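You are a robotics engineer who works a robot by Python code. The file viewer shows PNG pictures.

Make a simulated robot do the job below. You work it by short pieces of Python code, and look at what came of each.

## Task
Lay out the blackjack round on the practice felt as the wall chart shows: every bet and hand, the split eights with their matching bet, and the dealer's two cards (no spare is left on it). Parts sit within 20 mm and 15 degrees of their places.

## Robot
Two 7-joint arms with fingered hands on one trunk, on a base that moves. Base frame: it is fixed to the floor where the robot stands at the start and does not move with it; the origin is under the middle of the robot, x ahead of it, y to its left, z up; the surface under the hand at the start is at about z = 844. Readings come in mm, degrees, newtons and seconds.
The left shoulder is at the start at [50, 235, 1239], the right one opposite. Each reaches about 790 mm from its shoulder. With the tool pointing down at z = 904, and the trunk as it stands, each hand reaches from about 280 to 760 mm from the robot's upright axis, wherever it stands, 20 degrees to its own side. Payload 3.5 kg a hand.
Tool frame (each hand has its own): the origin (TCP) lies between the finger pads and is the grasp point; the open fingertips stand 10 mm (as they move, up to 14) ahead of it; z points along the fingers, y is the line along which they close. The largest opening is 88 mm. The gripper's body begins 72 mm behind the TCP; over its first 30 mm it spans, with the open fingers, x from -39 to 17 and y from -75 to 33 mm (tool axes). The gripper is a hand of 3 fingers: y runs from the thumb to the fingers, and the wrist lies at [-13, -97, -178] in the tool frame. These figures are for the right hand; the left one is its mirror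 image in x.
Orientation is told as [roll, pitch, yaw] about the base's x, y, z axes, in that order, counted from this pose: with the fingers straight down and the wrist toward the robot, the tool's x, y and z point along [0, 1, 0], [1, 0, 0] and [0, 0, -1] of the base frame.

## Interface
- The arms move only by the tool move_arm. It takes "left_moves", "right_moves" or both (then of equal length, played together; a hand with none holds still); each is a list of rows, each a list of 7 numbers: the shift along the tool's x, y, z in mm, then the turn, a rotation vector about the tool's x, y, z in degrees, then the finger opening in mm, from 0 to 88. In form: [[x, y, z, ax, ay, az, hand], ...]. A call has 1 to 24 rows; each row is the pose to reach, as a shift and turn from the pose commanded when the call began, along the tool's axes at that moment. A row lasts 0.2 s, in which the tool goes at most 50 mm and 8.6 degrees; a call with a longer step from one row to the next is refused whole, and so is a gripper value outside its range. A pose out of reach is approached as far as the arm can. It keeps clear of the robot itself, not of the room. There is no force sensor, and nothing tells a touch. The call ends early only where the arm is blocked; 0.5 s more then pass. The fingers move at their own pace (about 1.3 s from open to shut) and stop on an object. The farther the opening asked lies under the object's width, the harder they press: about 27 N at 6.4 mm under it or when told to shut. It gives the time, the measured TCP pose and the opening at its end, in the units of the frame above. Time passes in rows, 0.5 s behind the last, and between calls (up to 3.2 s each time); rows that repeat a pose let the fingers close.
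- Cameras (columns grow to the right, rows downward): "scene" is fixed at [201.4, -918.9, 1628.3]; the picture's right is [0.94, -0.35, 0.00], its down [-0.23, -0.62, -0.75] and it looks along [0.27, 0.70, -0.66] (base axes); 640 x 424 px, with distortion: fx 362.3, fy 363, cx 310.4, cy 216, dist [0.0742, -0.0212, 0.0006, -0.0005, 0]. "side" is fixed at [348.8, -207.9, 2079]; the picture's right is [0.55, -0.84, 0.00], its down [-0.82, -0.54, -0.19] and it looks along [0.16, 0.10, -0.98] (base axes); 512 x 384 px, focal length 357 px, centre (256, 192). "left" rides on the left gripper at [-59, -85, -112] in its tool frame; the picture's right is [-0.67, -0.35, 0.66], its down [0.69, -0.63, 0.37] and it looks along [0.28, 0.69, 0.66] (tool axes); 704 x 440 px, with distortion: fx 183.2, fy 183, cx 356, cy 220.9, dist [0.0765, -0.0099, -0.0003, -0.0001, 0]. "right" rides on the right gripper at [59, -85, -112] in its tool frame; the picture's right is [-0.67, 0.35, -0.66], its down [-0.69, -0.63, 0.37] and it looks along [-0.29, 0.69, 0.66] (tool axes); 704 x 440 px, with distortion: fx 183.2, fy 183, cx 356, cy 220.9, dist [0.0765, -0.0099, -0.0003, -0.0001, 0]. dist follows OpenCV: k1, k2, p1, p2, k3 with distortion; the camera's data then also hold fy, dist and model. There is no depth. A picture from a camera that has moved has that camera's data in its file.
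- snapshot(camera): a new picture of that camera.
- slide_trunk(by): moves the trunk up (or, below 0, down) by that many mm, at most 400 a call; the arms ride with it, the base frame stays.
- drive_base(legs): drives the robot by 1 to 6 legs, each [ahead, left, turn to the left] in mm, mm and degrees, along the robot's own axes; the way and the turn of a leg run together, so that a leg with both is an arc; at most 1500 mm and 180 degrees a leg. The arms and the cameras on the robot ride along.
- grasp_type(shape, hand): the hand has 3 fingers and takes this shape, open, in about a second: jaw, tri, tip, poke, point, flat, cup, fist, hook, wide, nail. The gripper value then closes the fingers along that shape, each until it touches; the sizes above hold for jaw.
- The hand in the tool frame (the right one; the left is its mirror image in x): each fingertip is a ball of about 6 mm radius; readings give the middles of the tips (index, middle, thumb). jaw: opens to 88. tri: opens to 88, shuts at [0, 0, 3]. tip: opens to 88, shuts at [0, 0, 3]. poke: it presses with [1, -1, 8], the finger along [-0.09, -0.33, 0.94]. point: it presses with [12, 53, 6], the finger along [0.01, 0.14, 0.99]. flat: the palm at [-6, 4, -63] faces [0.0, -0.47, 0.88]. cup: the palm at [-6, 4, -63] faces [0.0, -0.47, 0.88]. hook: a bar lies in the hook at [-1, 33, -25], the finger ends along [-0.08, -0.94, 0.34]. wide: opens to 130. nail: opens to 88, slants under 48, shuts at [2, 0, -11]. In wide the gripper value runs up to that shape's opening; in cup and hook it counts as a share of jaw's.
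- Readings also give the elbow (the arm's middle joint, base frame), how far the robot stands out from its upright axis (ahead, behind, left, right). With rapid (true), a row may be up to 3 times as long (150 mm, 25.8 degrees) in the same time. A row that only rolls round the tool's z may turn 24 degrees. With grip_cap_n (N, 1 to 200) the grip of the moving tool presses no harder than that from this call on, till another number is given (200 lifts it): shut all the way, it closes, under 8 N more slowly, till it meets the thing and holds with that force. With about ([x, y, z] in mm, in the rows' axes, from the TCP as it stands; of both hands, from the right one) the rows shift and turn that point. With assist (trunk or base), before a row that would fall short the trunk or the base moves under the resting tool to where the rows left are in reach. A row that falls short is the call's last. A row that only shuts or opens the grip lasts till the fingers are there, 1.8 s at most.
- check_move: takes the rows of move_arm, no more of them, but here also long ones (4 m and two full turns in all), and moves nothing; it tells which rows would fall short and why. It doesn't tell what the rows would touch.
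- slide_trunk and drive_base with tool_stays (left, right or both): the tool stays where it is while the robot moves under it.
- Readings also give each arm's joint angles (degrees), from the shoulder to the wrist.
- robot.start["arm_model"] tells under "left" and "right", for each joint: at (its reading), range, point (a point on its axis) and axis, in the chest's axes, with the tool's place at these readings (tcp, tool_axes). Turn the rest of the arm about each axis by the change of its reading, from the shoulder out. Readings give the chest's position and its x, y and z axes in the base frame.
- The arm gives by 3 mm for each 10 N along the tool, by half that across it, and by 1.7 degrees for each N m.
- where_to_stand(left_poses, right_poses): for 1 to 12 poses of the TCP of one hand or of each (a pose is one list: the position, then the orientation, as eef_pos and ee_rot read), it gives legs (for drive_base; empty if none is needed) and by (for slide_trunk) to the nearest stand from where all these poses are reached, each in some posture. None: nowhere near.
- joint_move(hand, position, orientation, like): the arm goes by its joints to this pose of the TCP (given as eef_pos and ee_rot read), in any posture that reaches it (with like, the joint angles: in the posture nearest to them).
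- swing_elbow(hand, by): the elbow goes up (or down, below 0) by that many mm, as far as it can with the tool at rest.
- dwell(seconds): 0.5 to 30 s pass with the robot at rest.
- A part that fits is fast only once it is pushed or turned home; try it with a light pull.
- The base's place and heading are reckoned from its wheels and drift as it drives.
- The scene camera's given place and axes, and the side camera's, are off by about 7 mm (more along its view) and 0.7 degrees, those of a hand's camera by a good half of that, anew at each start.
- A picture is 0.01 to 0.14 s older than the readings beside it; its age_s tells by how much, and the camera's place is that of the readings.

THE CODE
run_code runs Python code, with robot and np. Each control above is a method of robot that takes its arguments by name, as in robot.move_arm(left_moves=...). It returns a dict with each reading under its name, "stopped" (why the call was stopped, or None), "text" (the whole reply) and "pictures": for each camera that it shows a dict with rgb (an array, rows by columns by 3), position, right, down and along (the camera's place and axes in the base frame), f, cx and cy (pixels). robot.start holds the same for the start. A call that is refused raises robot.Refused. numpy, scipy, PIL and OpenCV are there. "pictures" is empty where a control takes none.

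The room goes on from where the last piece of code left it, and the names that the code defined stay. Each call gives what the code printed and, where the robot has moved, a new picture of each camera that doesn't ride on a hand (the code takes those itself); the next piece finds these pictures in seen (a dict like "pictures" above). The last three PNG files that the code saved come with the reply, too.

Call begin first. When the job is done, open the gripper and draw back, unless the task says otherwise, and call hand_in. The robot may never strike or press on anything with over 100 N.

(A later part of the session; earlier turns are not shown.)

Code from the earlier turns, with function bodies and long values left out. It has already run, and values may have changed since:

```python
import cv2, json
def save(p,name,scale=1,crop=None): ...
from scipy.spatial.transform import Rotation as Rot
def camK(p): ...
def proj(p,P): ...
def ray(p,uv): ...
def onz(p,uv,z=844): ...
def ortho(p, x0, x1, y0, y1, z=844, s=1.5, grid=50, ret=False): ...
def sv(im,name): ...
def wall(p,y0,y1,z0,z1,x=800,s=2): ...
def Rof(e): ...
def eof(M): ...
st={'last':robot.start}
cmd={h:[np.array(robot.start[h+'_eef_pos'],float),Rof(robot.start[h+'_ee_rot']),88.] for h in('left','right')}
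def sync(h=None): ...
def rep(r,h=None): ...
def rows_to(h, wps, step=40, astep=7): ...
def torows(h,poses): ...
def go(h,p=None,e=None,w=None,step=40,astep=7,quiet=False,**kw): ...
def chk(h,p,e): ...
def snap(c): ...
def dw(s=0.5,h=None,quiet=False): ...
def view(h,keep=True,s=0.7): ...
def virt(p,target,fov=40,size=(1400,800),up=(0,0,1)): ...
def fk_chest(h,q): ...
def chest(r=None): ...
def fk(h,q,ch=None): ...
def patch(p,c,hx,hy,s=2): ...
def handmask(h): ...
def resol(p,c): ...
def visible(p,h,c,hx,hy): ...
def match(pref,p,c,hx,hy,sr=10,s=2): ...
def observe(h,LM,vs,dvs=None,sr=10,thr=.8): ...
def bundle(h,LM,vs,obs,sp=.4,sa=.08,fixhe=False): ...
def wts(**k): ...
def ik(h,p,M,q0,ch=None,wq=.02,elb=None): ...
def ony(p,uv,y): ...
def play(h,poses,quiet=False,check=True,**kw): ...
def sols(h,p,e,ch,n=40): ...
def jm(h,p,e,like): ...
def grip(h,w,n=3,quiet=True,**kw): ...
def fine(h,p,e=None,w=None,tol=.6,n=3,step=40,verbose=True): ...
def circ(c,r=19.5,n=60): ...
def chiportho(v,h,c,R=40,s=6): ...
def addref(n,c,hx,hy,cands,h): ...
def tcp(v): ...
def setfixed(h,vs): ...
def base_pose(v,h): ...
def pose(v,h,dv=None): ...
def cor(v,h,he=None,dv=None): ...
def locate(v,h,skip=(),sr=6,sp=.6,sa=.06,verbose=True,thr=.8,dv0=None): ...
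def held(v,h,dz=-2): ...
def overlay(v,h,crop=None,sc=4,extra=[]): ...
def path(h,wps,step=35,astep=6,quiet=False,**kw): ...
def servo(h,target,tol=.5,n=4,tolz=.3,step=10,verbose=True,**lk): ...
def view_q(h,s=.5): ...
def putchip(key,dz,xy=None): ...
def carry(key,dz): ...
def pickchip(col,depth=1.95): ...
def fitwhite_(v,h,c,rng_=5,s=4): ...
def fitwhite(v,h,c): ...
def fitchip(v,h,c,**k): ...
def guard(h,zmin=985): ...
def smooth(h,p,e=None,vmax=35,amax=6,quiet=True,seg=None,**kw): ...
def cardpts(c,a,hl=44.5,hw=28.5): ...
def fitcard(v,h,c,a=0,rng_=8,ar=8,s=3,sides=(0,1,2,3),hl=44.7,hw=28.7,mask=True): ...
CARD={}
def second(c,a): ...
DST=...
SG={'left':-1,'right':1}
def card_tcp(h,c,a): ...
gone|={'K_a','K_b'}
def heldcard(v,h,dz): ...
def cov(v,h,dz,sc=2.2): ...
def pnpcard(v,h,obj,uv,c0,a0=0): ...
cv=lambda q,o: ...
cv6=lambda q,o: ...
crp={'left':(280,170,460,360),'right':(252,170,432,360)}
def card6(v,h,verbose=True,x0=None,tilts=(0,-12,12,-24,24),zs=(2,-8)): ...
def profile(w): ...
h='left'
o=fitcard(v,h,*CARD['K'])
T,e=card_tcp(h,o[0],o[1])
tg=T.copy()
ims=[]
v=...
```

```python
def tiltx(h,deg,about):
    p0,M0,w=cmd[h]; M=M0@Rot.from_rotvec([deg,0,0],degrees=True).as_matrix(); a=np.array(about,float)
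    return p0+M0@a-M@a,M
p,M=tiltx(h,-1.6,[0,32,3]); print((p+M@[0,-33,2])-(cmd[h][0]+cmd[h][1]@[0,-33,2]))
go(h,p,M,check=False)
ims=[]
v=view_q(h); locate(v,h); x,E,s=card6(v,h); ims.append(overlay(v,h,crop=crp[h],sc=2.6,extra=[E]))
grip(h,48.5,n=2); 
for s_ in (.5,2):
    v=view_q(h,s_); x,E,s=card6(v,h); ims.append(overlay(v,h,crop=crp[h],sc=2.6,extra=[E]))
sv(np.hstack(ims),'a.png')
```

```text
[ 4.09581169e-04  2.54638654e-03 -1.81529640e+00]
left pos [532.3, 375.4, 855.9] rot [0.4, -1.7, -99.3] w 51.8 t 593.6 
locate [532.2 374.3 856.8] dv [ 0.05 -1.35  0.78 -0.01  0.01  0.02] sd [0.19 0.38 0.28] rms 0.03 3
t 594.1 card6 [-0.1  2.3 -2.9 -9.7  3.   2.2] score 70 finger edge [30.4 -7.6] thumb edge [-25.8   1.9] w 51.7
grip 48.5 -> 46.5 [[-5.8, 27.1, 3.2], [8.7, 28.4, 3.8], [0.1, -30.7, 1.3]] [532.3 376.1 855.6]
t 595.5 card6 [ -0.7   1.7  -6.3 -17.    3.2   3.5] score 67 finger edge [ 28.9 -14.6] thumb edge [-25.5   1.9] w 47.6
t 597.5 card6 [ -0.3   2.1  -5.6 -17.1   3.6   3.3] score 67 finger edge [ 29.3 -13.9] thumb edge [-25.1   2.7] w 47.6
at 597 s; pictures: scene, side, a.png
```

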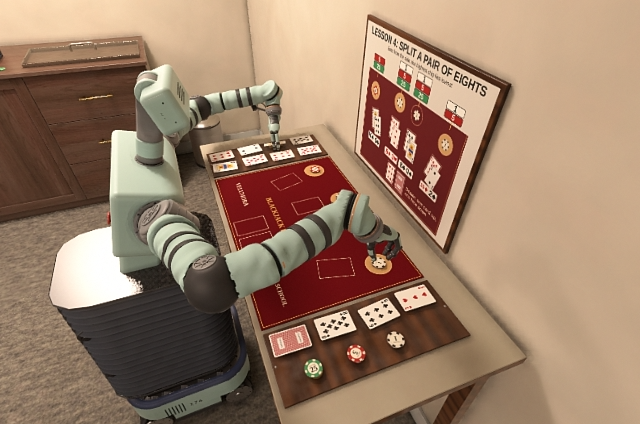

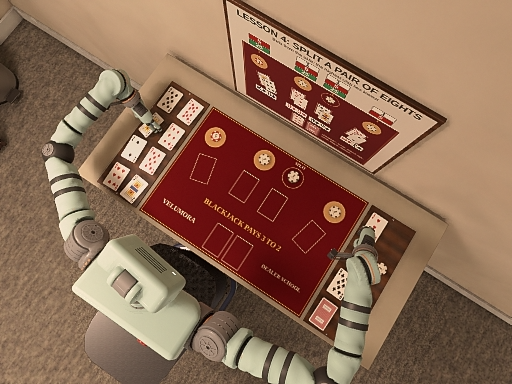

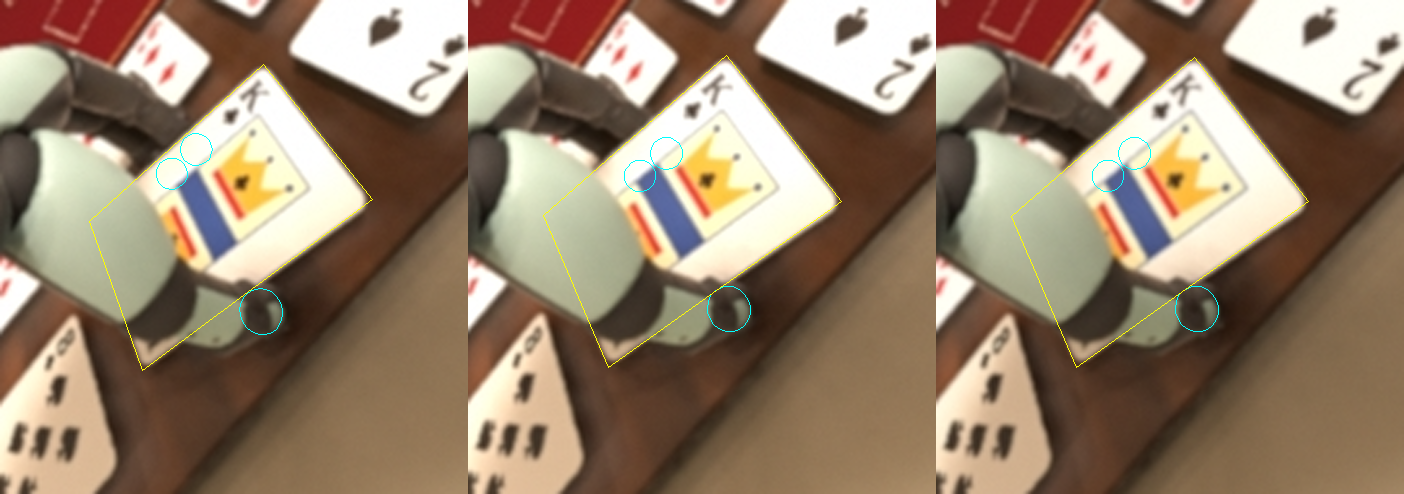

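```python
grip(h,55,n=2); grip(h,68,n=2)
go(h,cmd[h][0]+[0,0,20],[0,0,-99],step=6)
v=view_q(h); locate(v,h); o=fitcard(v,h,*CARD['K']); print(o); CARD['K']=(o[0],o[1])
smooth('left',[540,330,930],[0,0,-90])
smooth('left',[560,80,975],[0,0,-42],quiet=False)
r=robot.grasp_type(shape='nail',hand='left'); st['last']=r; cmd['left'][2]=88
smooth('right',[580,-250,990],[0,-20,10])
smooth('right',[600,-40,985],[0,-42,36],quiet=False)
def profile(w,s=6):
    grip('left',w,n=2,grip_cap_n=20); v=view_q('right'); r=st['last']; T=np.array(r['left_eef_pos']); M=Rof(r['left_ee_rot']); p=cor(v,'right')
    Y,Z=np.meshgrid(np.arange(-60,60,1/s),np.arange(-50,15,1/s)); P=T+np.stack([np.full_like(Y,0),Y,Z],-1)@M.T
    uv=proj(p,P).astype(np.float32); im=cv2.remap(p['rgb'],uv[...,0],uv[...,1],cv2.INTER_CUBIC)
    im=(255*(im/255.)**.7).astype(np.uint8)
    for y in range(-60,60,10):
        for z in range(-50,20,10): cv2.drawMarker(im,((y+60)*s,(z+50)*s),(0,160,255) if y and z else (255,0,0),0,5,1)
    for t in r['left_fingertips']: cv2.circle(im,(int((t[1]+60)*s),int((t[2]+50)*s)),6*s,(0,255,0),1)
    return im,v
ims=[profile(w) for w in (66,60,55,50,46,42)]
sv(np.vstack([np.hstack([i[0] for i in ims[k:k+2]]) for k in (0,2,4)]),'a.png'); save(ims[3][1],'b.png',4,(60,20,380,260))
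```

```text
grip 55 -> 56.3 [[-4.4, 31.9, 2.6], [8.3, 33.3, 3.0], [-0.1, -33.6, 3.0]] [531.5 373.7 856.1]
grip 68 -> 66.3 [[-4.9, 36.7, 2.8], [8.9, 38.7, 3.6], [-0.5, -41.2, 2.6]] [532.4 375.9 854.2]
left pos [532.0, 374.4, 873.7] rot [0.0, -0.1, -98.9] w 67.0 t 601.1 
locate [532.3 374.8 872.9] dv [-0.3  -0.29  0.1  -0.04 -0.01 -0.02] sd [0.17 0.17 0.22] rms 0.08 6
(array([531.54831035, 372.70689421, 855.3       ]), np.float64(-12.595862005950474), np.float64(71.68023681640625))
left [559.2, 80.0, 974.0] [0.1, -0.3, -42.2] w 67.0 q [96.3, 60.4, -53.3, 106.7, 106.8, -85.7, 52.4] elbow [369.1, 398.3, 1072.5]
right [598.1, -39.9, 983.3] [-0.7, -42.1, 36.5] w 18.9 q [113.9, 68.8, -95.6, 121.7, 15.2, -43.0, 115.8] elbow [343.3, -416.9, 1136.9]
grip 66 -> 66.0 [[0.4, 39.1, 0.4], [7.3, -2.9, -41.0], [0.4, -38.4, -1.4]] [559.8  79.9 974. ]
grip 60 -> 62.8 [[-0.7, 22.7, -3.6], [7.6, -3.0, -42.8], [-1.1, -24.6, -2.7]] [559.8  79.8 973.9]
grip 55 -> 55.5 [[0.4, 32.7, -5.5], [7.7, -2.9, -39.8], [-0.4, -32.1, -6.9]] [559.8  79.8 973.9]
grip 50 -> 50.3 [[0.6, 30.5, -9.2], [7.7, -2.9, -39.8], [-0.2, -31.9, -9.8]] [559.8  79.8 973.9]
grip 46 -> 45.3 [[-0.2, 29.0, -11.3], [7.7, -2.9, -39.8], [-0.2, -29.2, -10.5]] [559.8  79.8 973.9]
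grip 42 -> 41.9 [[0.6, 27.2, -11.0], [7.7, -2.9, -39.8], [0.0, -27.6, -11.2]] [559.8  79.8 973.9]
at 623 s; pictures: scene, side, a.png, b.png
```

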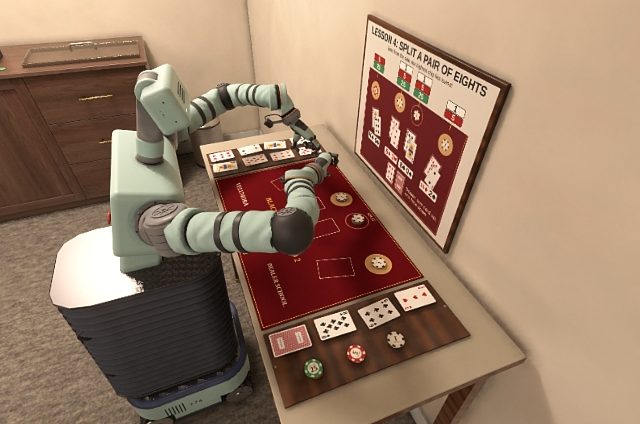

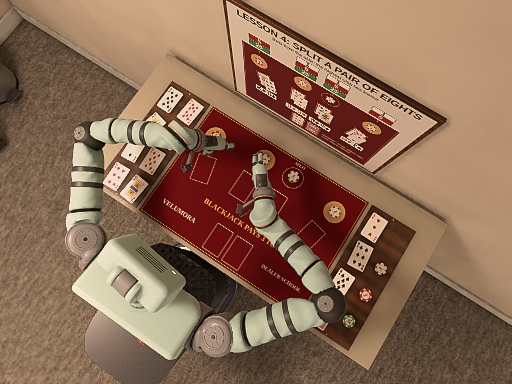

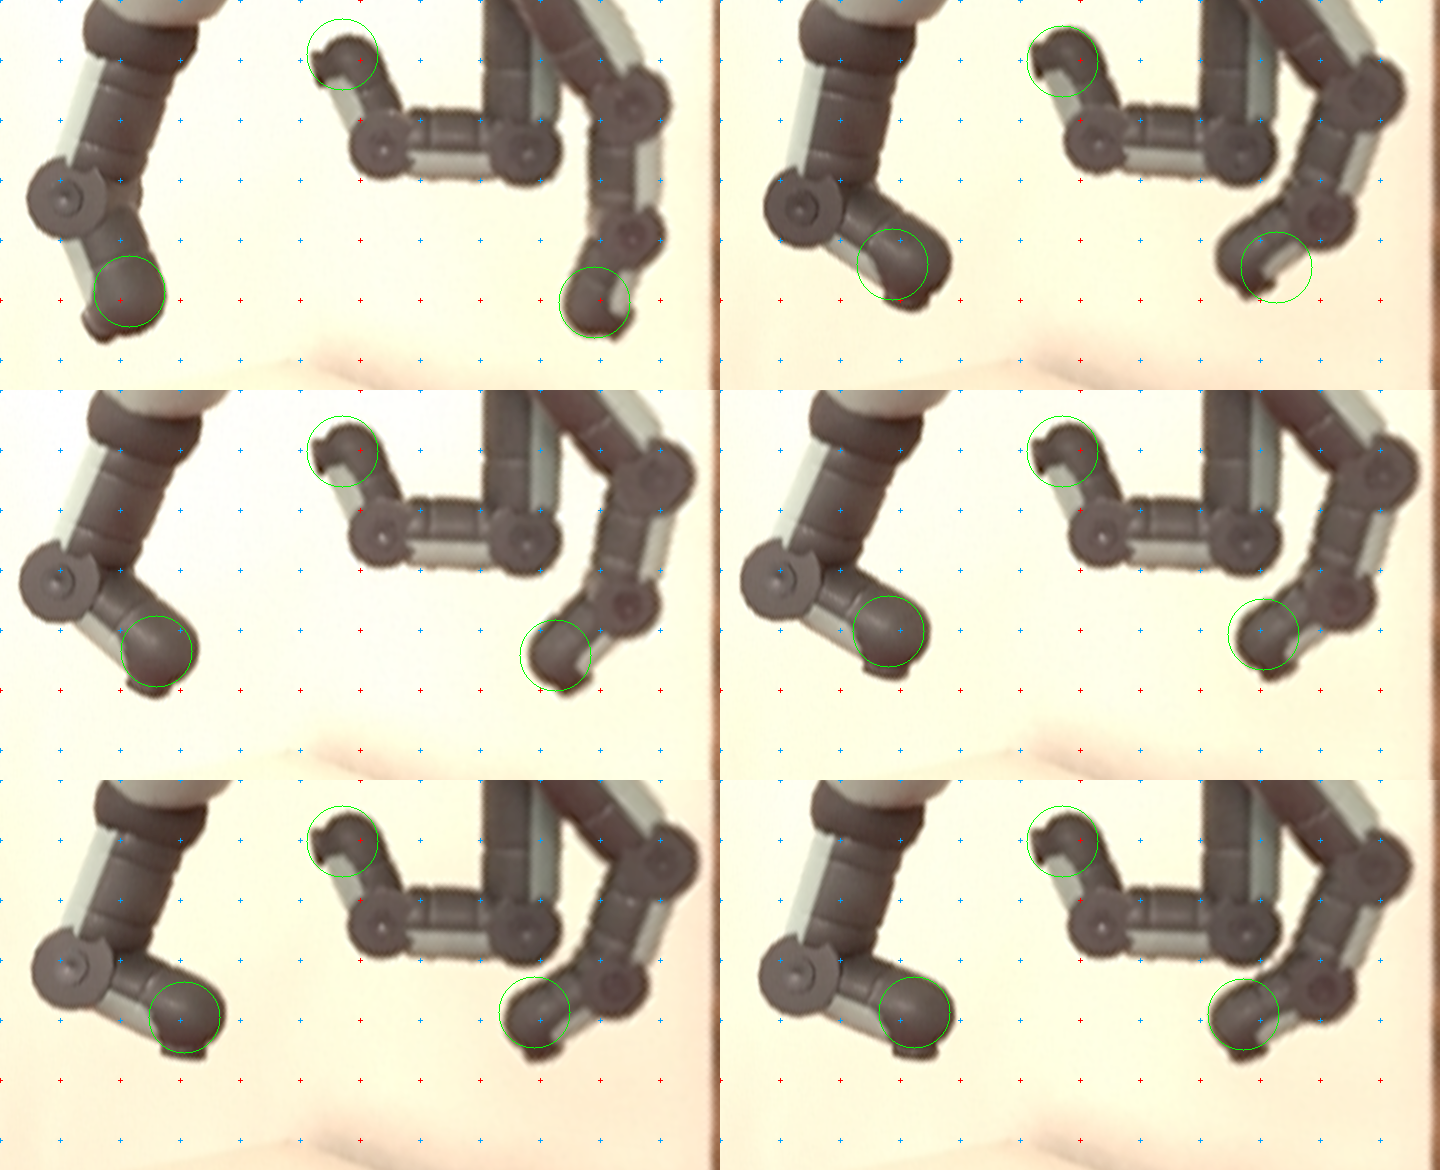

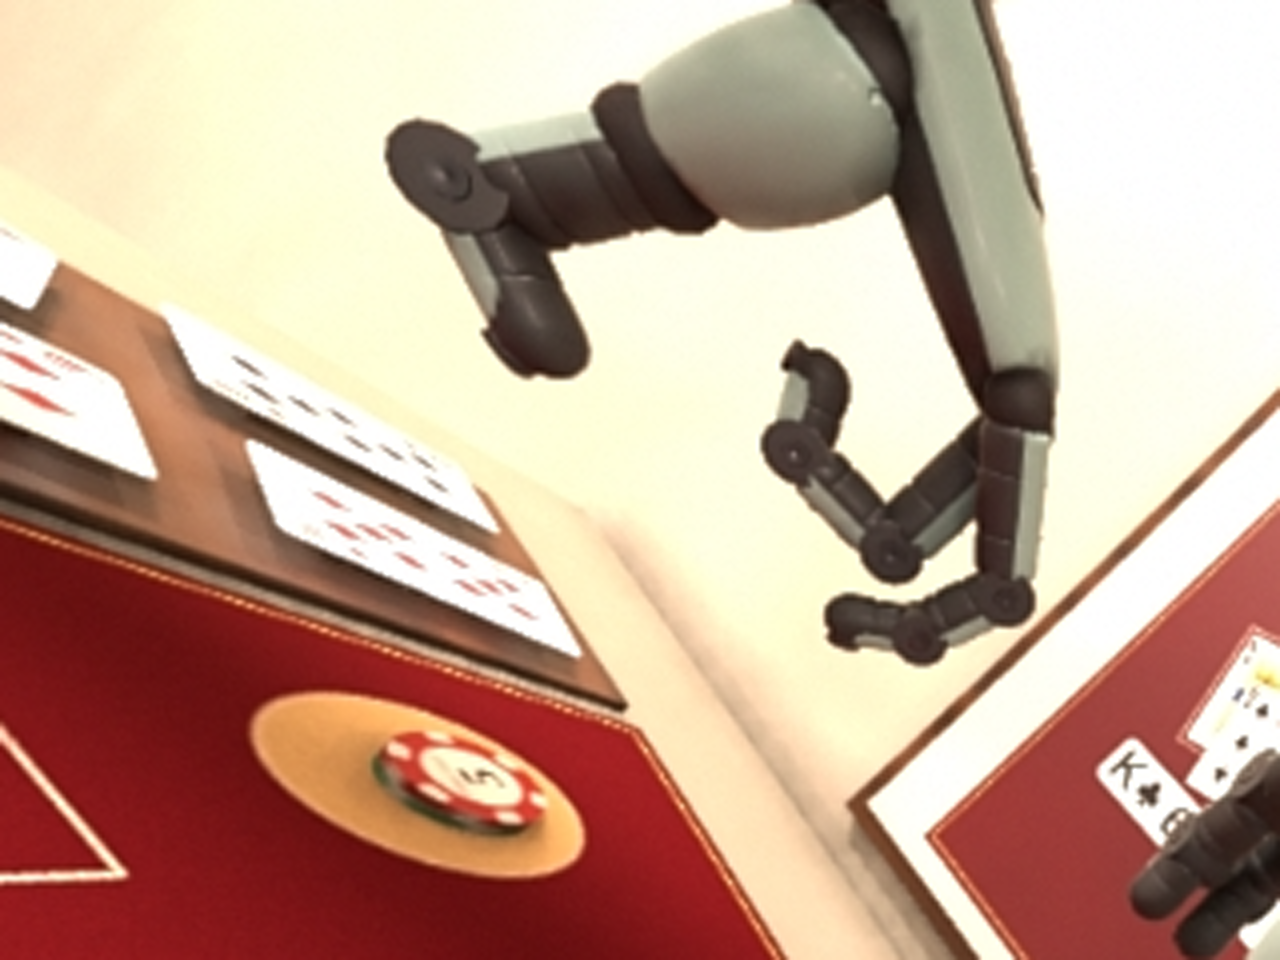

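```python
ims=[]
for sh,w in (('tri',54),('wide',54),('tip',54),('cup',54),('cup',35),('hook',40)):
    r=robot.grasp_type(shape=sh,hand='left'); st['last']=r; cmd['left'][2]=88
    im,_=profile(w); cv2.putText(im,sh+str(w),(10,380),0,1,(0,0,255),2); ims.append(im)
sv(np.vstack([np.hstack(ims[k:k+2]) for k in (0,2,4)]),'a.png')
```

```text
grip 54 -> 52.5 [[-7.0, 33.1, 3.3], [8.2, 33.2, 2.7], [-0.1, -34.0, 1.8]] [559.8  79.8 973.9]
grip 54 -> 55.4 [[-4.8, 33.5, 3.7], [9.0, 33.2, 2.5], [0.8, -32.9, 2.8]] [559.8  79.8 973.9]
grip 54 -> 55.2 [[0.2, 32.5, 2.8], [6.1, -2.8, -40.6], [-0.2, -33.5, 2.9]] [559.8  79.8 973.9]
grip 54 -> 35.1 [[-14.8, 73.7, -12.4], [8.5, 82.7, -7.9], [-44.7, 33.2, -28.8]] [559.8  79.8 973.9]
grip 35 -> 23.4 [[-14.4, 68.6, -9.5], [7.9, 76.6, -4.4], [-44.7, 33.2, -28.8]] [559.8  79.8 973.9]
grip 40 -> 17.3 [[-5.3, 8.1, -29.5], [9.5, 8.8, -26.3], [-37.1, 41.9, -35.7]] [559.8  79.8 973.9]
at 641 s; pictures: scene, side, a.png
```

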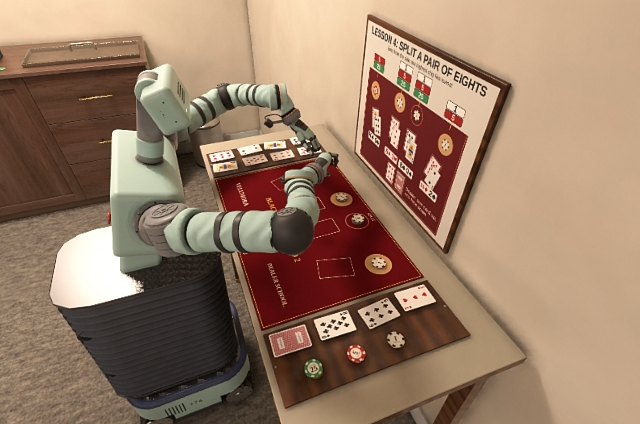

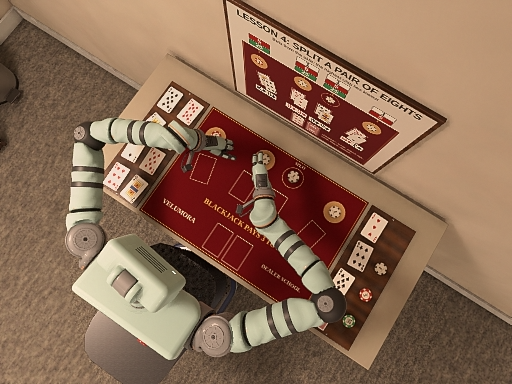

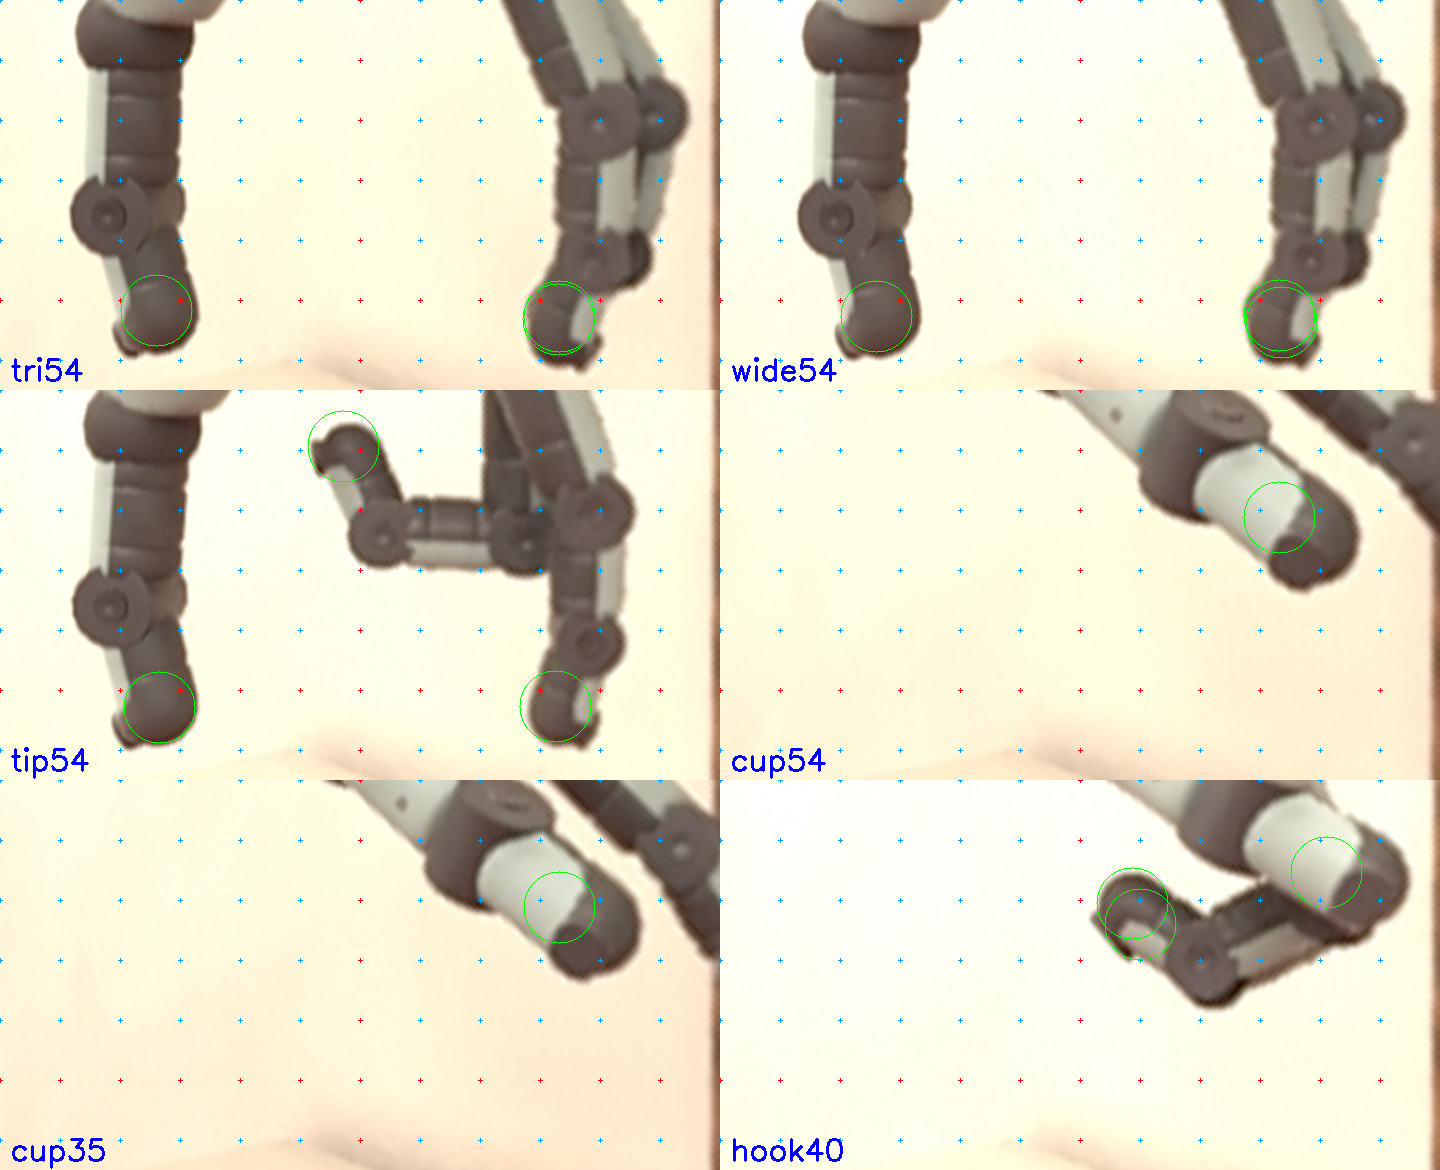

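```python
r=robot.grasp_type(shape='jaw',hand='left'); st['last']=r; cmd['left'][2]=88
smooth('right',[580,-250,1000],[0,-20,10])
smooth('right',[560,-430,990],[0,0,0])
h='left'; cmd[h][2]=70
smooth(h,[550,200,930],[0,0,-90])
PED={'K':np.array([536.4,375.2])}
def rolled(e,deg): return Rof(e)@Rot.from_rotvec([deg,0,0],degrees=True).as_matrix()
c,a=CARD['K']; T,e=card_tcp(h,c,a+3)
smooth(h,T*[1,1,0]+[0,0,900],e,quiet=False)
M=rolled(e,-1.8)
smooth(h,T*[1,1,0]+[0,0,875],M,vmax=15)
v=view_q(h); locate(v,h); o=fitcard(v,h,*CARD['K']); print(o, eof(pose(v,h)[1]))
T,e=card_tcp(h,o[0],o[1]+3); tg=T+Rof(e)@[0,2,0]; tg[2]=855.3
go(h,cmd[h][0]+tg+[0,0,3]-pose(v,h)[0],M,step=6,quiet=True)
v=servo(h,tg,tol=.8,tolz=.4,n=3); T1,M1=pose(v,h); print(np.round(T1+v['tips']@M1.T,1),eof(M1)); x,E,s=card6(v,h,tilts=(0,))
```

```text
left [529.3, 373.3, 898.0] [0.3, -0.5, -99.8] w 70.3 q [66.5, 78.8, -35.0, 75.8, 163.2, -120.2, -41.5] elbow [269.8, 493.7, 1028.1]
locate [529.4 372.2 873.6] dv [-0.04 -0.09  0.45  0.    0.    0.04] sd [0.18 0.19 0.22] rms 0.1 5
(array([531.27549617, 372.75108528, 855.3       ]), np.float64(-12.376291249229332), np.float64(66.56146240234375)) [  0.4873294   -1.92786306 -99.70999077]
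  servo [530.49 370.97 858.34] err [-0.88 -0.28 -3.04] cmd [530.5 371.1 859.7]
  servo [529.42 370.71 856.32] err [ 0.2  -0.01 -1.02] cmd [529.6 370.8 856.6]
  servo [529.37 370.3  855.92] err [ 0.25  0.39 -0.62] cmd [529.7 370.8 855.8]
  servo [529.52 370.42 856.35] err [ 0.1   0.27 -1.05] cmd [529.9 371.1 855.3]
[[517.9 330.4 853.9]
 [531.4 329.4 854.8]
 [536.5 410.7 852. ]] [  0.42879461  -1.6467354  -99.75282521]
t 660.0 card6 [ 1.2 -2.7  0.5  1.7 -0.1  2. ] score 72 finger edge [25.8  1.4] thumb edge [-31.2  -0.3] w 71.5
at 660 s; pictures: scene, side
```

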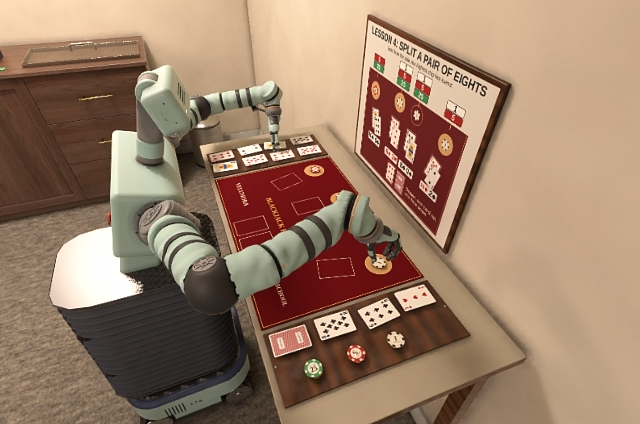

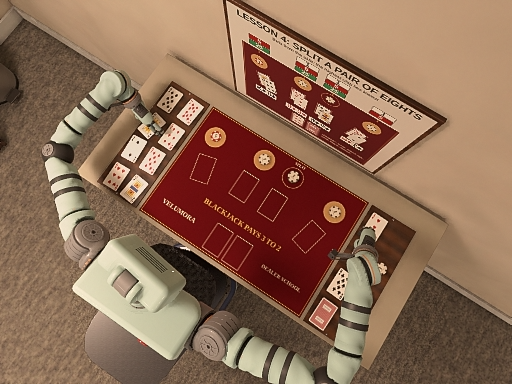

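```python
p,M=tiltx(h,0.9,[0,-41,3]); go(h,p+[0,0,.3],M,check=False)
v=view_q(h); locate(v,h); T1,M1=pose(v,h); print(np.round(T1+v['tips']@M1.T,1),eof(M1))
grip(h,49.5,n=2,grip_cap_n=3); ims=[]
for s_ in (.5,2):
    v=view_q(h,s_); x,E,s=card6(v,h); ims.append(overlay(v,h,crop=crp[h],sc=3.5,extra=[E]))
locate(v,h); T1,M1=pose(v,h); print(np.round(T1+v['tips']@M1.T,1),eof(M1))
sv(np.hstack(ims),'a.png')
```

```text
left pos [529.1, 372.2, 854.2] rot [0.3, -0.9, -99.7] w 69.6 t 660.6 
locate [529.7 371.  855.5] dv [ 0.21 -1.47  0.47 -0.    0.    0.01] sd [0.19 0.37 0.27] rms 0.05 3
[[518.1 331.1 852.6]
 [531.7 329.4 854. ]
 [536.9 412.5 853.3]] [  0.31712018  -1.02001376 -99.71812719]
grip 49.5 -> 54.4 [[-4.6, 31.4, 3.7], [9.1, 33.0, 3.0], [-0.2, -35.9, 1.8]] [528.9 372.5 854.6]
t 662.5 card6 [ 0.7 -0.3 -3.1 -8.9  2.2  3. ] score 70 finger edge [27.8 -7.5] thumb edge [-28.4   1.2] w 53.8
t 664.5 card6 [ 0.6 -0.1 -3.  -9.   2.5  2.9] score 71 finger edge [28.  -7.4] thumb edge [-28.2   1.4] w 53.8
locate [529.7 371.8 856.5] dv [ 0.25 -0.95  0.37 -0.    0.01  0.01] sd [0.19 0.36 0.27] rms 0.06 3
[[519.4 344.2 852.5]
 [532.6 339.1 854.1]
 [536.1 406.4 853.4]] [  0.33863199  -0.72384831 -99.68452901]
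at 664 s; pictures: scene, side, a.png
```

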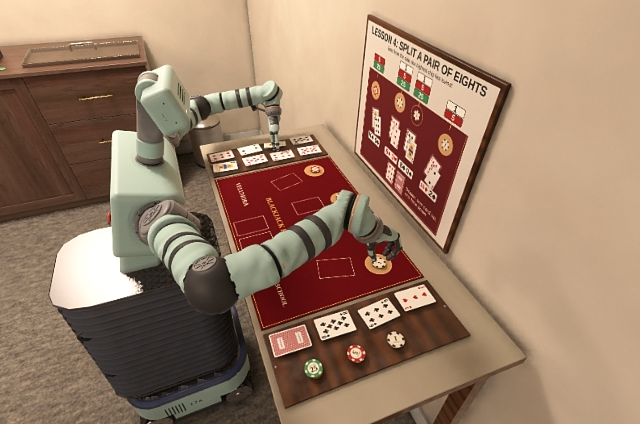

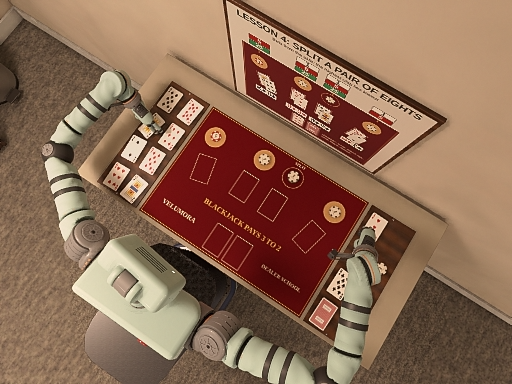

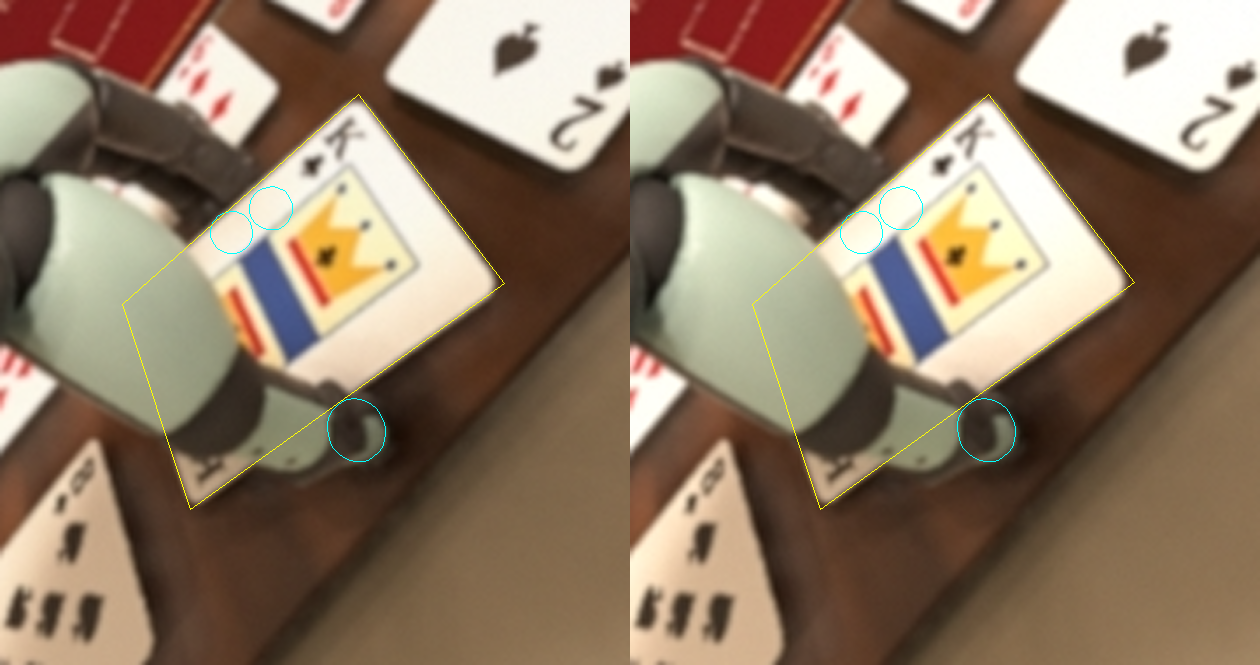

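```python
go(h,cmd[h][0]+[0,0,.7],check=False,quiet=True)
grip(h,68,n=2,grip_cap_n=5)
go(h,cmd[h][0]+[0,0,40],[0,0,-99],step=7)
r=robot.grasp_type(shape='nail',hand='left'); st['last']=r; cmd['left'][2]=88
grip(h,56,n=3); r=dw(1,quiet=True); print(r['left_width'],r['left_fingertips'])
go(h,cmd[h][0]+[0,0,-22],step=8)
v=view_q(h); locate(v,h); o=fitcard(v,h,*CARD['K']); print(o); CARD['K']=(o[0],o[1])
sv(overlay(v,h,crop=crp[h],sc=4,extra=[cardpts(o[0],o[1])]),'a.png')
```

```text
grip 68 -> 67.2 [[-5.3, 38.9, 4.7], [9.2, 39.1, 3.3], [-0.2, -40.8, 1.9]] [530.2 369.9 855.9]
left pos [529.7, 369.7, 893.7] rot [0.3, -0.5, -99.3] w 66.0 t 667.7 
grip 56 -> 56.6 [[0.3, 33.8, -6.7], [6.8, -3.1, -39.5], [0.7, -35.4, -5.6]] [530.2 369.5 893.5]
56.5 [[0.3, 33.8, -6.7], [6.7, -3.5, -38.8], [0.2, -35.3, -6.3]]
left pos [529.3, 371.6, 871.2] rot [0.2, -0.1, -99.2] w 56.5 t 672.5 
locate [529.9 370.3 872.1] dv [ 0.04 -0.84  1.16 -0.06  0.   -0.  ] sd [0.16 0.16 0.22] rms 0.08 6
(array([530.42409229, 369.52753431, 855.3       ]), np.float64(-13.469797814962924), np.float64(69.57608032226562))
at 673 s; pictures: scene, side, a.png
```

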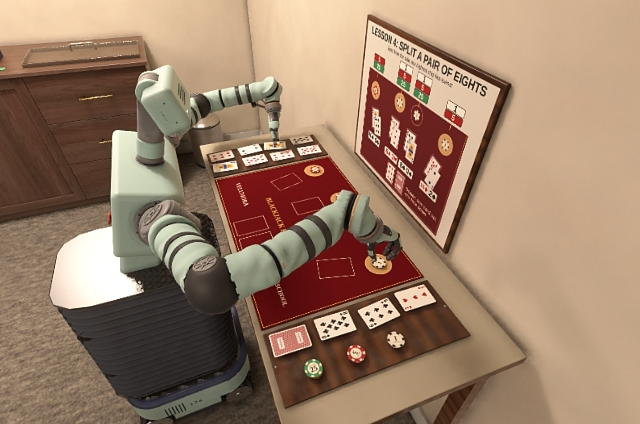

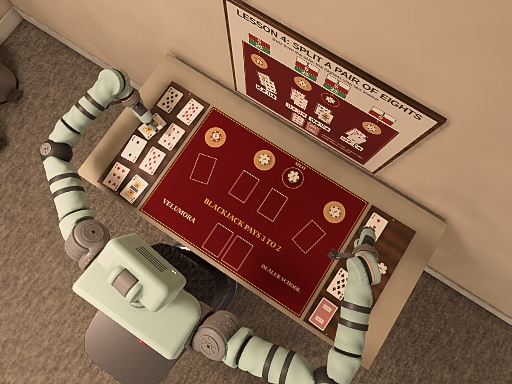

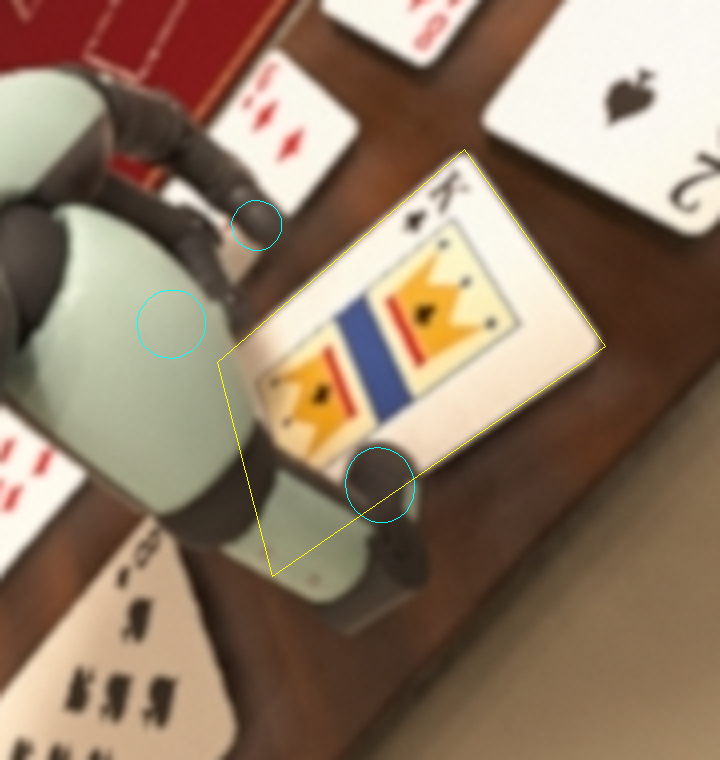

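```python
e=[0,0,-101.5]; M=Rof(e); tg=o[0]-M@[.2,-.7,0]; tg[2]=851.0
go(h,cmd[h][0]+tg+[0,0,8]-pose(v,h)[0],M,step=6,quiet=True)
v=servo(h,tg+[0,0,7],tol=.5,tolz=1,n=3)
go(h,cmd[h][0]+tg-pose(v,h)[0],step=3.5,quiet=True)
v=servo(h,tg,tol=.8,tolz=.5,n=2); x0=[.2,-.7,-4.3,0,0,0]
x,E,s=card6(v,h,x0=x0,tilts=(0,),zs=(-4,)); ims=[overlay(v,h,crop=crp[h],sc=2.6,extra=[E])]
grip(h,47,n=2,grip_cap_n=3)
for s_ in (.5,2):
    v=view_q(h,s_); x,E,s=card6(v,h,x0=x0); ims.append(overlay(v,h,crop=crp[h],sc=2.6,extra=[E]))
locate(v,h); print(v['tips'].tolist())
sv(np.hstack(ims),'a.png')
```

```text
servo [530.4  368.8  857.99] err [-0.31  0.08  0.01] cmd [530.1 369.7 860.6]
  servo [530.97 368.74 851.14] err [-0.88  0.14 -0.14] cmd [529.8 369.8 853.6]
  servo [529.48 369.04 850.75] err [ 0.61 -0.15  0.25] cmd [528.9 369.9 853.5]
t 677.0 card6 [-0.5 -0.  -5.   0.8  0.2  1.2] score 66 finger edge [28.4 -4.6] thumb edge [-28.5  -5.4] w 56.5
grip 47 -> 50.9 [[0.5, 28.9, -8.7], [7.3, -3.2, -44.2], [-0.3, -30.5, -9.4]] [529.7 370.8 851.9]
t 678.4 card6 [-0.9 -1.1 -4.8  1.6 -0.5  1.3] score 62 finger edge [27.4 -4. ] thumb edge [-29.6  -5.6] w 50.3
t 680.4 card6 [-0.7 -0.9 -4.6  1.5 -0.3  0.9] score 61 finger edge [27.6 -3.8] thumb edge [-29.3  -5.4] w 50.3
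locate [529.4 368.8 851.6] dv [-0.23 -1.24  0.37  0.02 -0.04 -0.09] sd [0.17 0.11 0.12] rms 0.05 4
[[0.5, 28.9, -8.7], [7.3, -3.2, -44.2], [-0.3, -30.5, -9.4]]
at 680 s; pictures: scene, side, a.png
```

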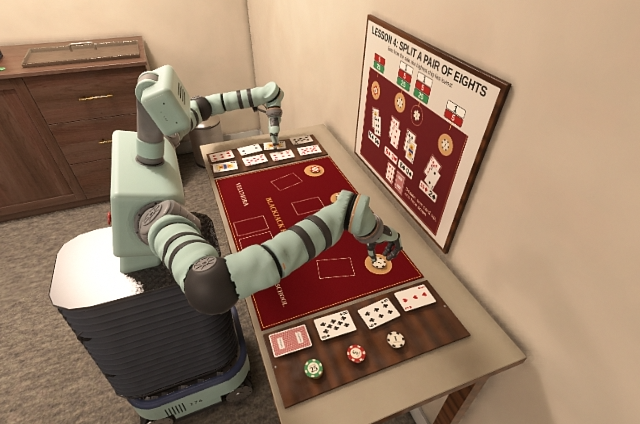

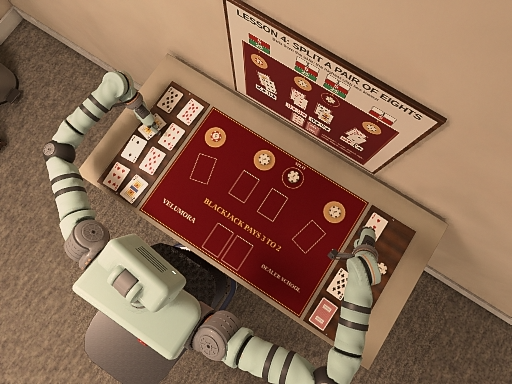

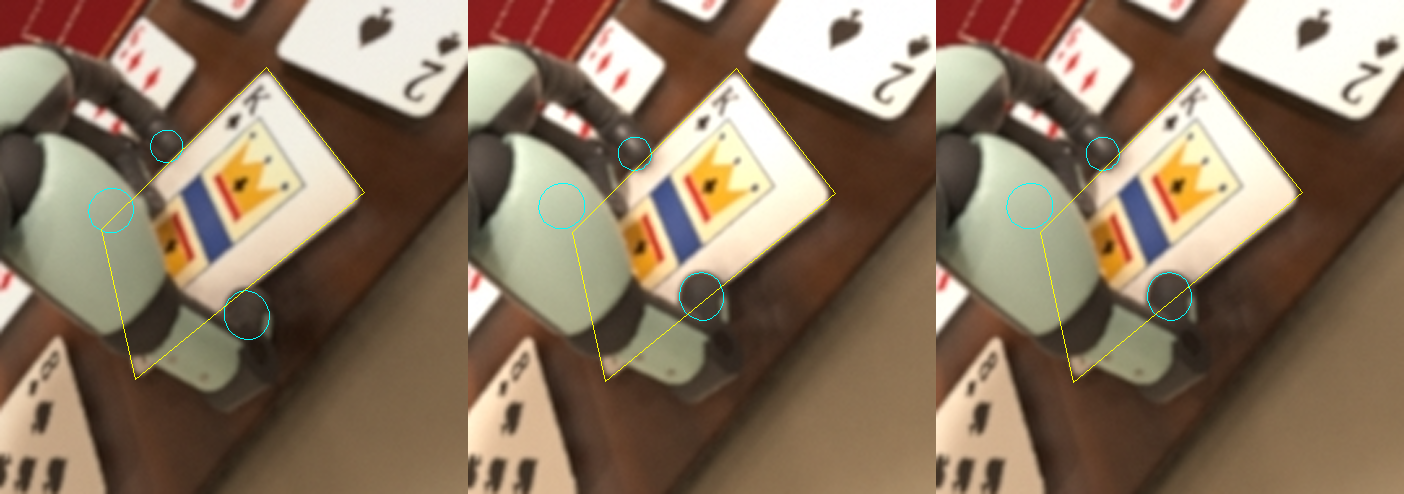

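```python
go(h,cmd[h][0]+[0,0,6],step=2,check=False); ims=[]
for s_ in (.5,3,6):
    v=view_q(h,s_); x,E,s=card6(v,h,x0=x0,tilts=(0,),zs=(-4,1)); ims.append(overlay(v,h,crop=crp[h],sc=2.6,extra=[E]))
locate(v,h); print(v['tips'].tolist())
sv(np.hstack(ims),'a.png')
```

```text
left pos [528.4, 371.0, 858.3] rot [-0.1, -0.2, -101.3] w 50.3 t 681.4 
t 681.9 card6 [-0.6 -0.8 -4.3  1.1 -0.   0.9] score 61 finger edge [27.7 -3.8] thumb edge [-29.3  -4.8] w 50.3
t 684.9 card6 [-0.3 -0.6 -4.1  0.3  0.1  0.8] score 59 finger edge [27.9 -3.9] thumb edge [-29.1  -4.2] w 50.3
t 690.9 card6 [-0.7 -0.9 -4.4  1.2 -0.1  0.9] score 61 finger edge [27.6 -3.8] thumb edge [-29.4  -5. ] w 50.3
locate [528.7 369.6 857.7] dv [ 0.18 -0.96 -0.07  0.03 -0.07 -0.04] sd [0.17 0.16 0.15] rms 0.18 5
[[0.5, 28.9, -8.7], [7.3, -3.2, -44.2], [-0.1, -29.7, -10.2]]
at 691 s; pictures: scene, side, a.png
```

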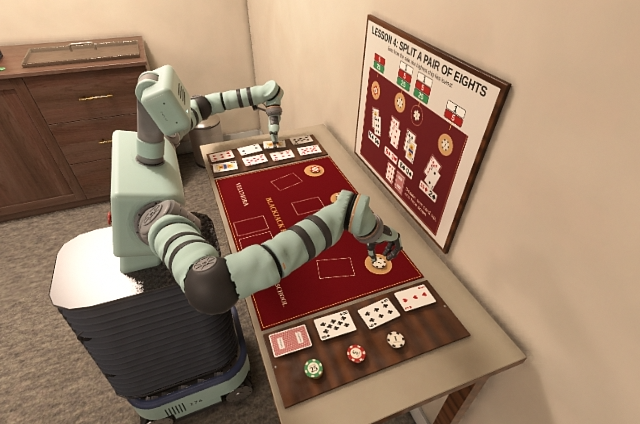

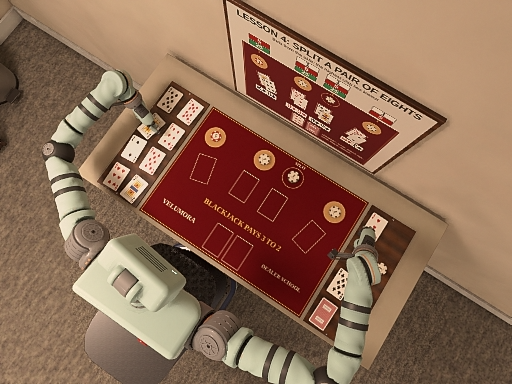

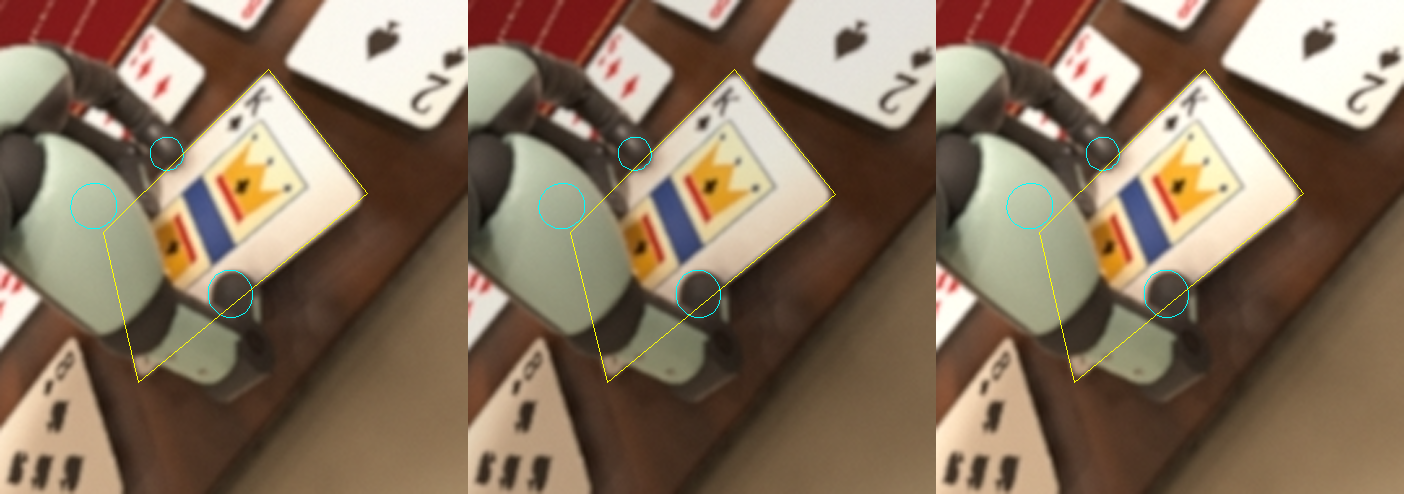

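```python
X0=[.2,-.7,-4.3,0,0,0]
def inhand(h,v=None):
    v=v or view_q(h); x,E,s=card6(v,h,x0=X0,tilts=(0,),zs=(-4,)); st['E']=E; st['v']=v; return x,s
smooth(h,cmd[h][0]*[1,1,0]+[0,0,882],vmax=10); x,s=inhand(h)
def place_pose(h,name,x,z):
    c,a=DST[name]; e=[0,0,a+x[5]+90*SG[h]]; T=np.r_[c,0]-Rof(e)@[x[0],x[1],0]; T[2]=z; return T,e
T,e=place_pose(h,'K',x,872)
smooth(h,T,e,vmax=25,quiet=False); x,s=inhand(h); v=st['v']; locate(v,h)
sv(overlay(v,h,crop=(230,130,520,400),sc=3.5,extra=[st['E'],cardpts(np.r_[DST['K'][0],843.5],14)]),'a.png')
```

```text
t 692.5 card6 [-0.6 -0.7 -3.7  1.1 -0.7  1.3] score 46 finger edge [27.8 -3.2] thumb edge [-29.1  -4.3] w 50.3
left [502.7, 129.5, 869.9] [0.1, -0.6, -74.8] w 50.2 q [70.4, 66.0, -42.3, 113.5, 116.7, -77.5, 5.4] elbow [318.8, 457.0, 995.5]
t 697.9 card6 [-0.2 -1.4 -3.4 -0.8 -1.2 -2.2] score 65 finger edge [27.1 -3.7] thumb edge [-29.9  -3. ] w 50.2
locate [502.4 129.8 870.3] dv [ 0.09 -0.27  0.22  0.01  0.04  0.02] sd [0.09 0.11 0.17] rms 0.21 11
at 698 s; pictures: scene, side, a.png
```

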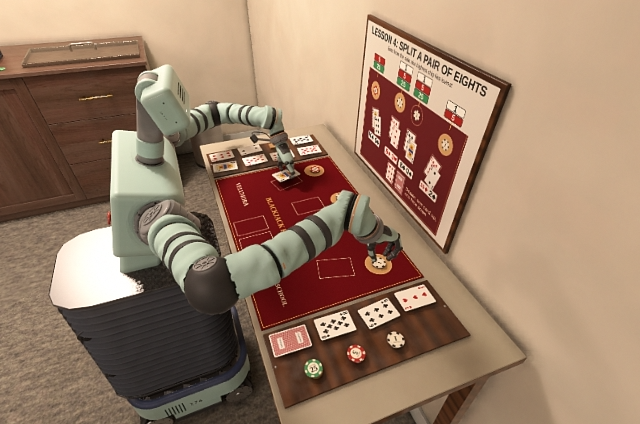

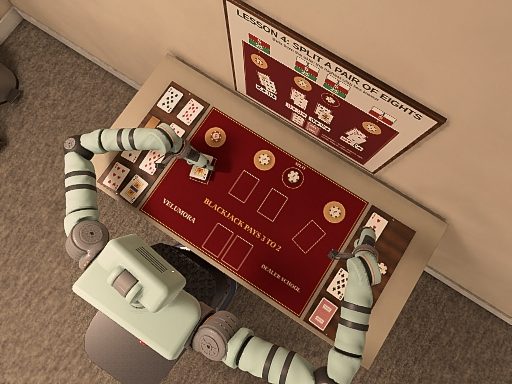

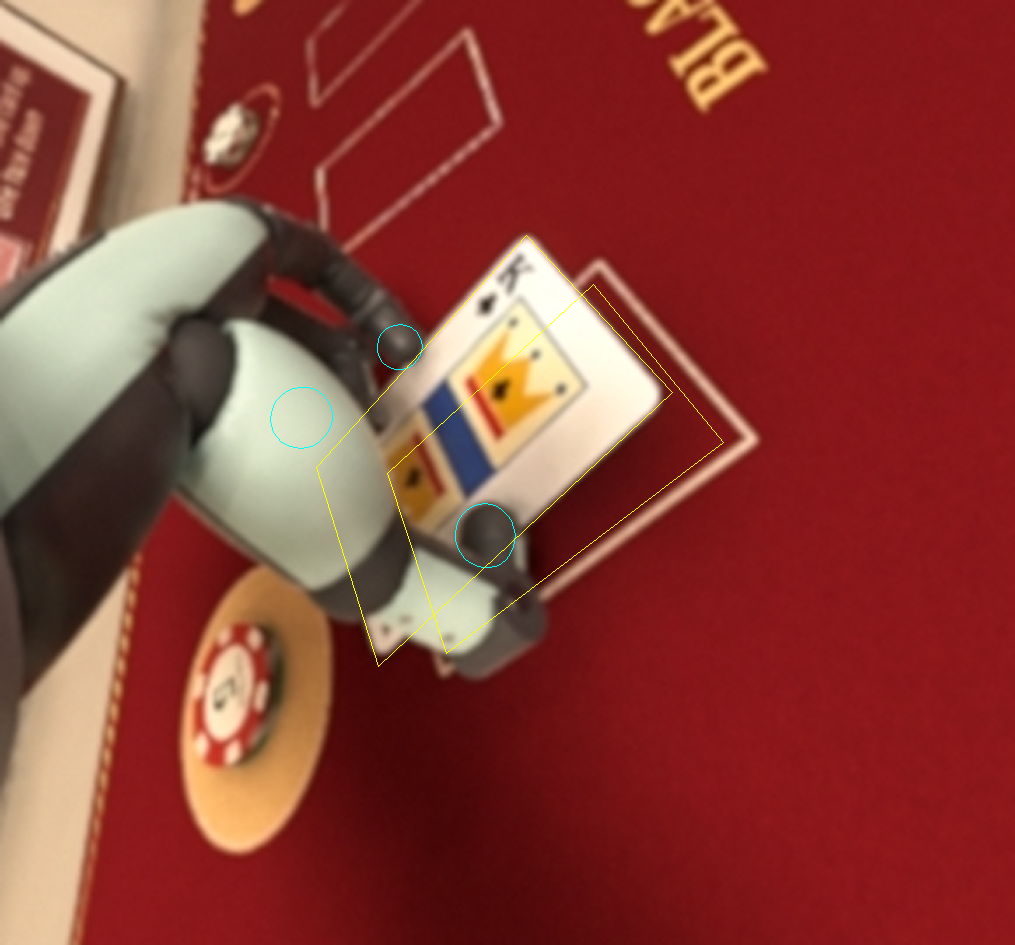

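```python
def putcard(h,name,x,v,z=845.0):
    T,e=place_pose(h,name,x,z)
    smooth(h,cmd[h][0]+T-pose(v,h)[0]+[0,0,3],e,vmax=12)
    v=servo(h,T,tol=1.2,tolz=.8,n=2,step=4)
    grip(h,57,n=2)
    go(h,cmd[h][0]+[0,0,8],step=4,quiet=True)
    smooth(h,cmd[h][0]+[0,0,32],vmax=15)
    v=view_q(h); locate(v,h); c,a=DST[name]; o=fitcard(v,h,np.r_[c,843.9],a); print(name,'lies at',np.round(o[0][:2],1),round(o[1],1),'error',np.round(o[0][:2]-c,1),round(o[1]-a,1),'score',round(o[2]))
    cx=(230,130,520,400) if h=='left' else (192,130,482,400)
    sv(overlay(v,h,crop=cx,sc=3,extra=[cardpts(np.r_[c,843.9],a)]),'b.png'); return v
gone|={'b1a','b1b','b1c','b1d'}
v=putcard(h,'K',x,v)
```

```text
servo [503.84 128.6  849.33] err [-0.41 -0.44 -4.33] cmd [504.7 127.4 849.7]
  servo [504.03 128.31 844.79] err [-0.6  -0.14  0.21] cmd [504.3 127.  845.4]
grip 57 -> 56.6 [[0.4, 35.1, -6.1], [6.7, -2.8, -38.9], [0.6, -34.7, -5.8]] [503.8 128.4 845.1]
locate [504.3 127.6 884. ] dv [-0.56  0.24  0.54 -0.01  0.05  0.09] sd [0.21 0.18 0.24] rms 0.2 9
K lies at [502.4 132.1] 13.0 error [-0.5  2.6] -1.0 score 75
at 704 s; pictures: scene, side, b.png
```

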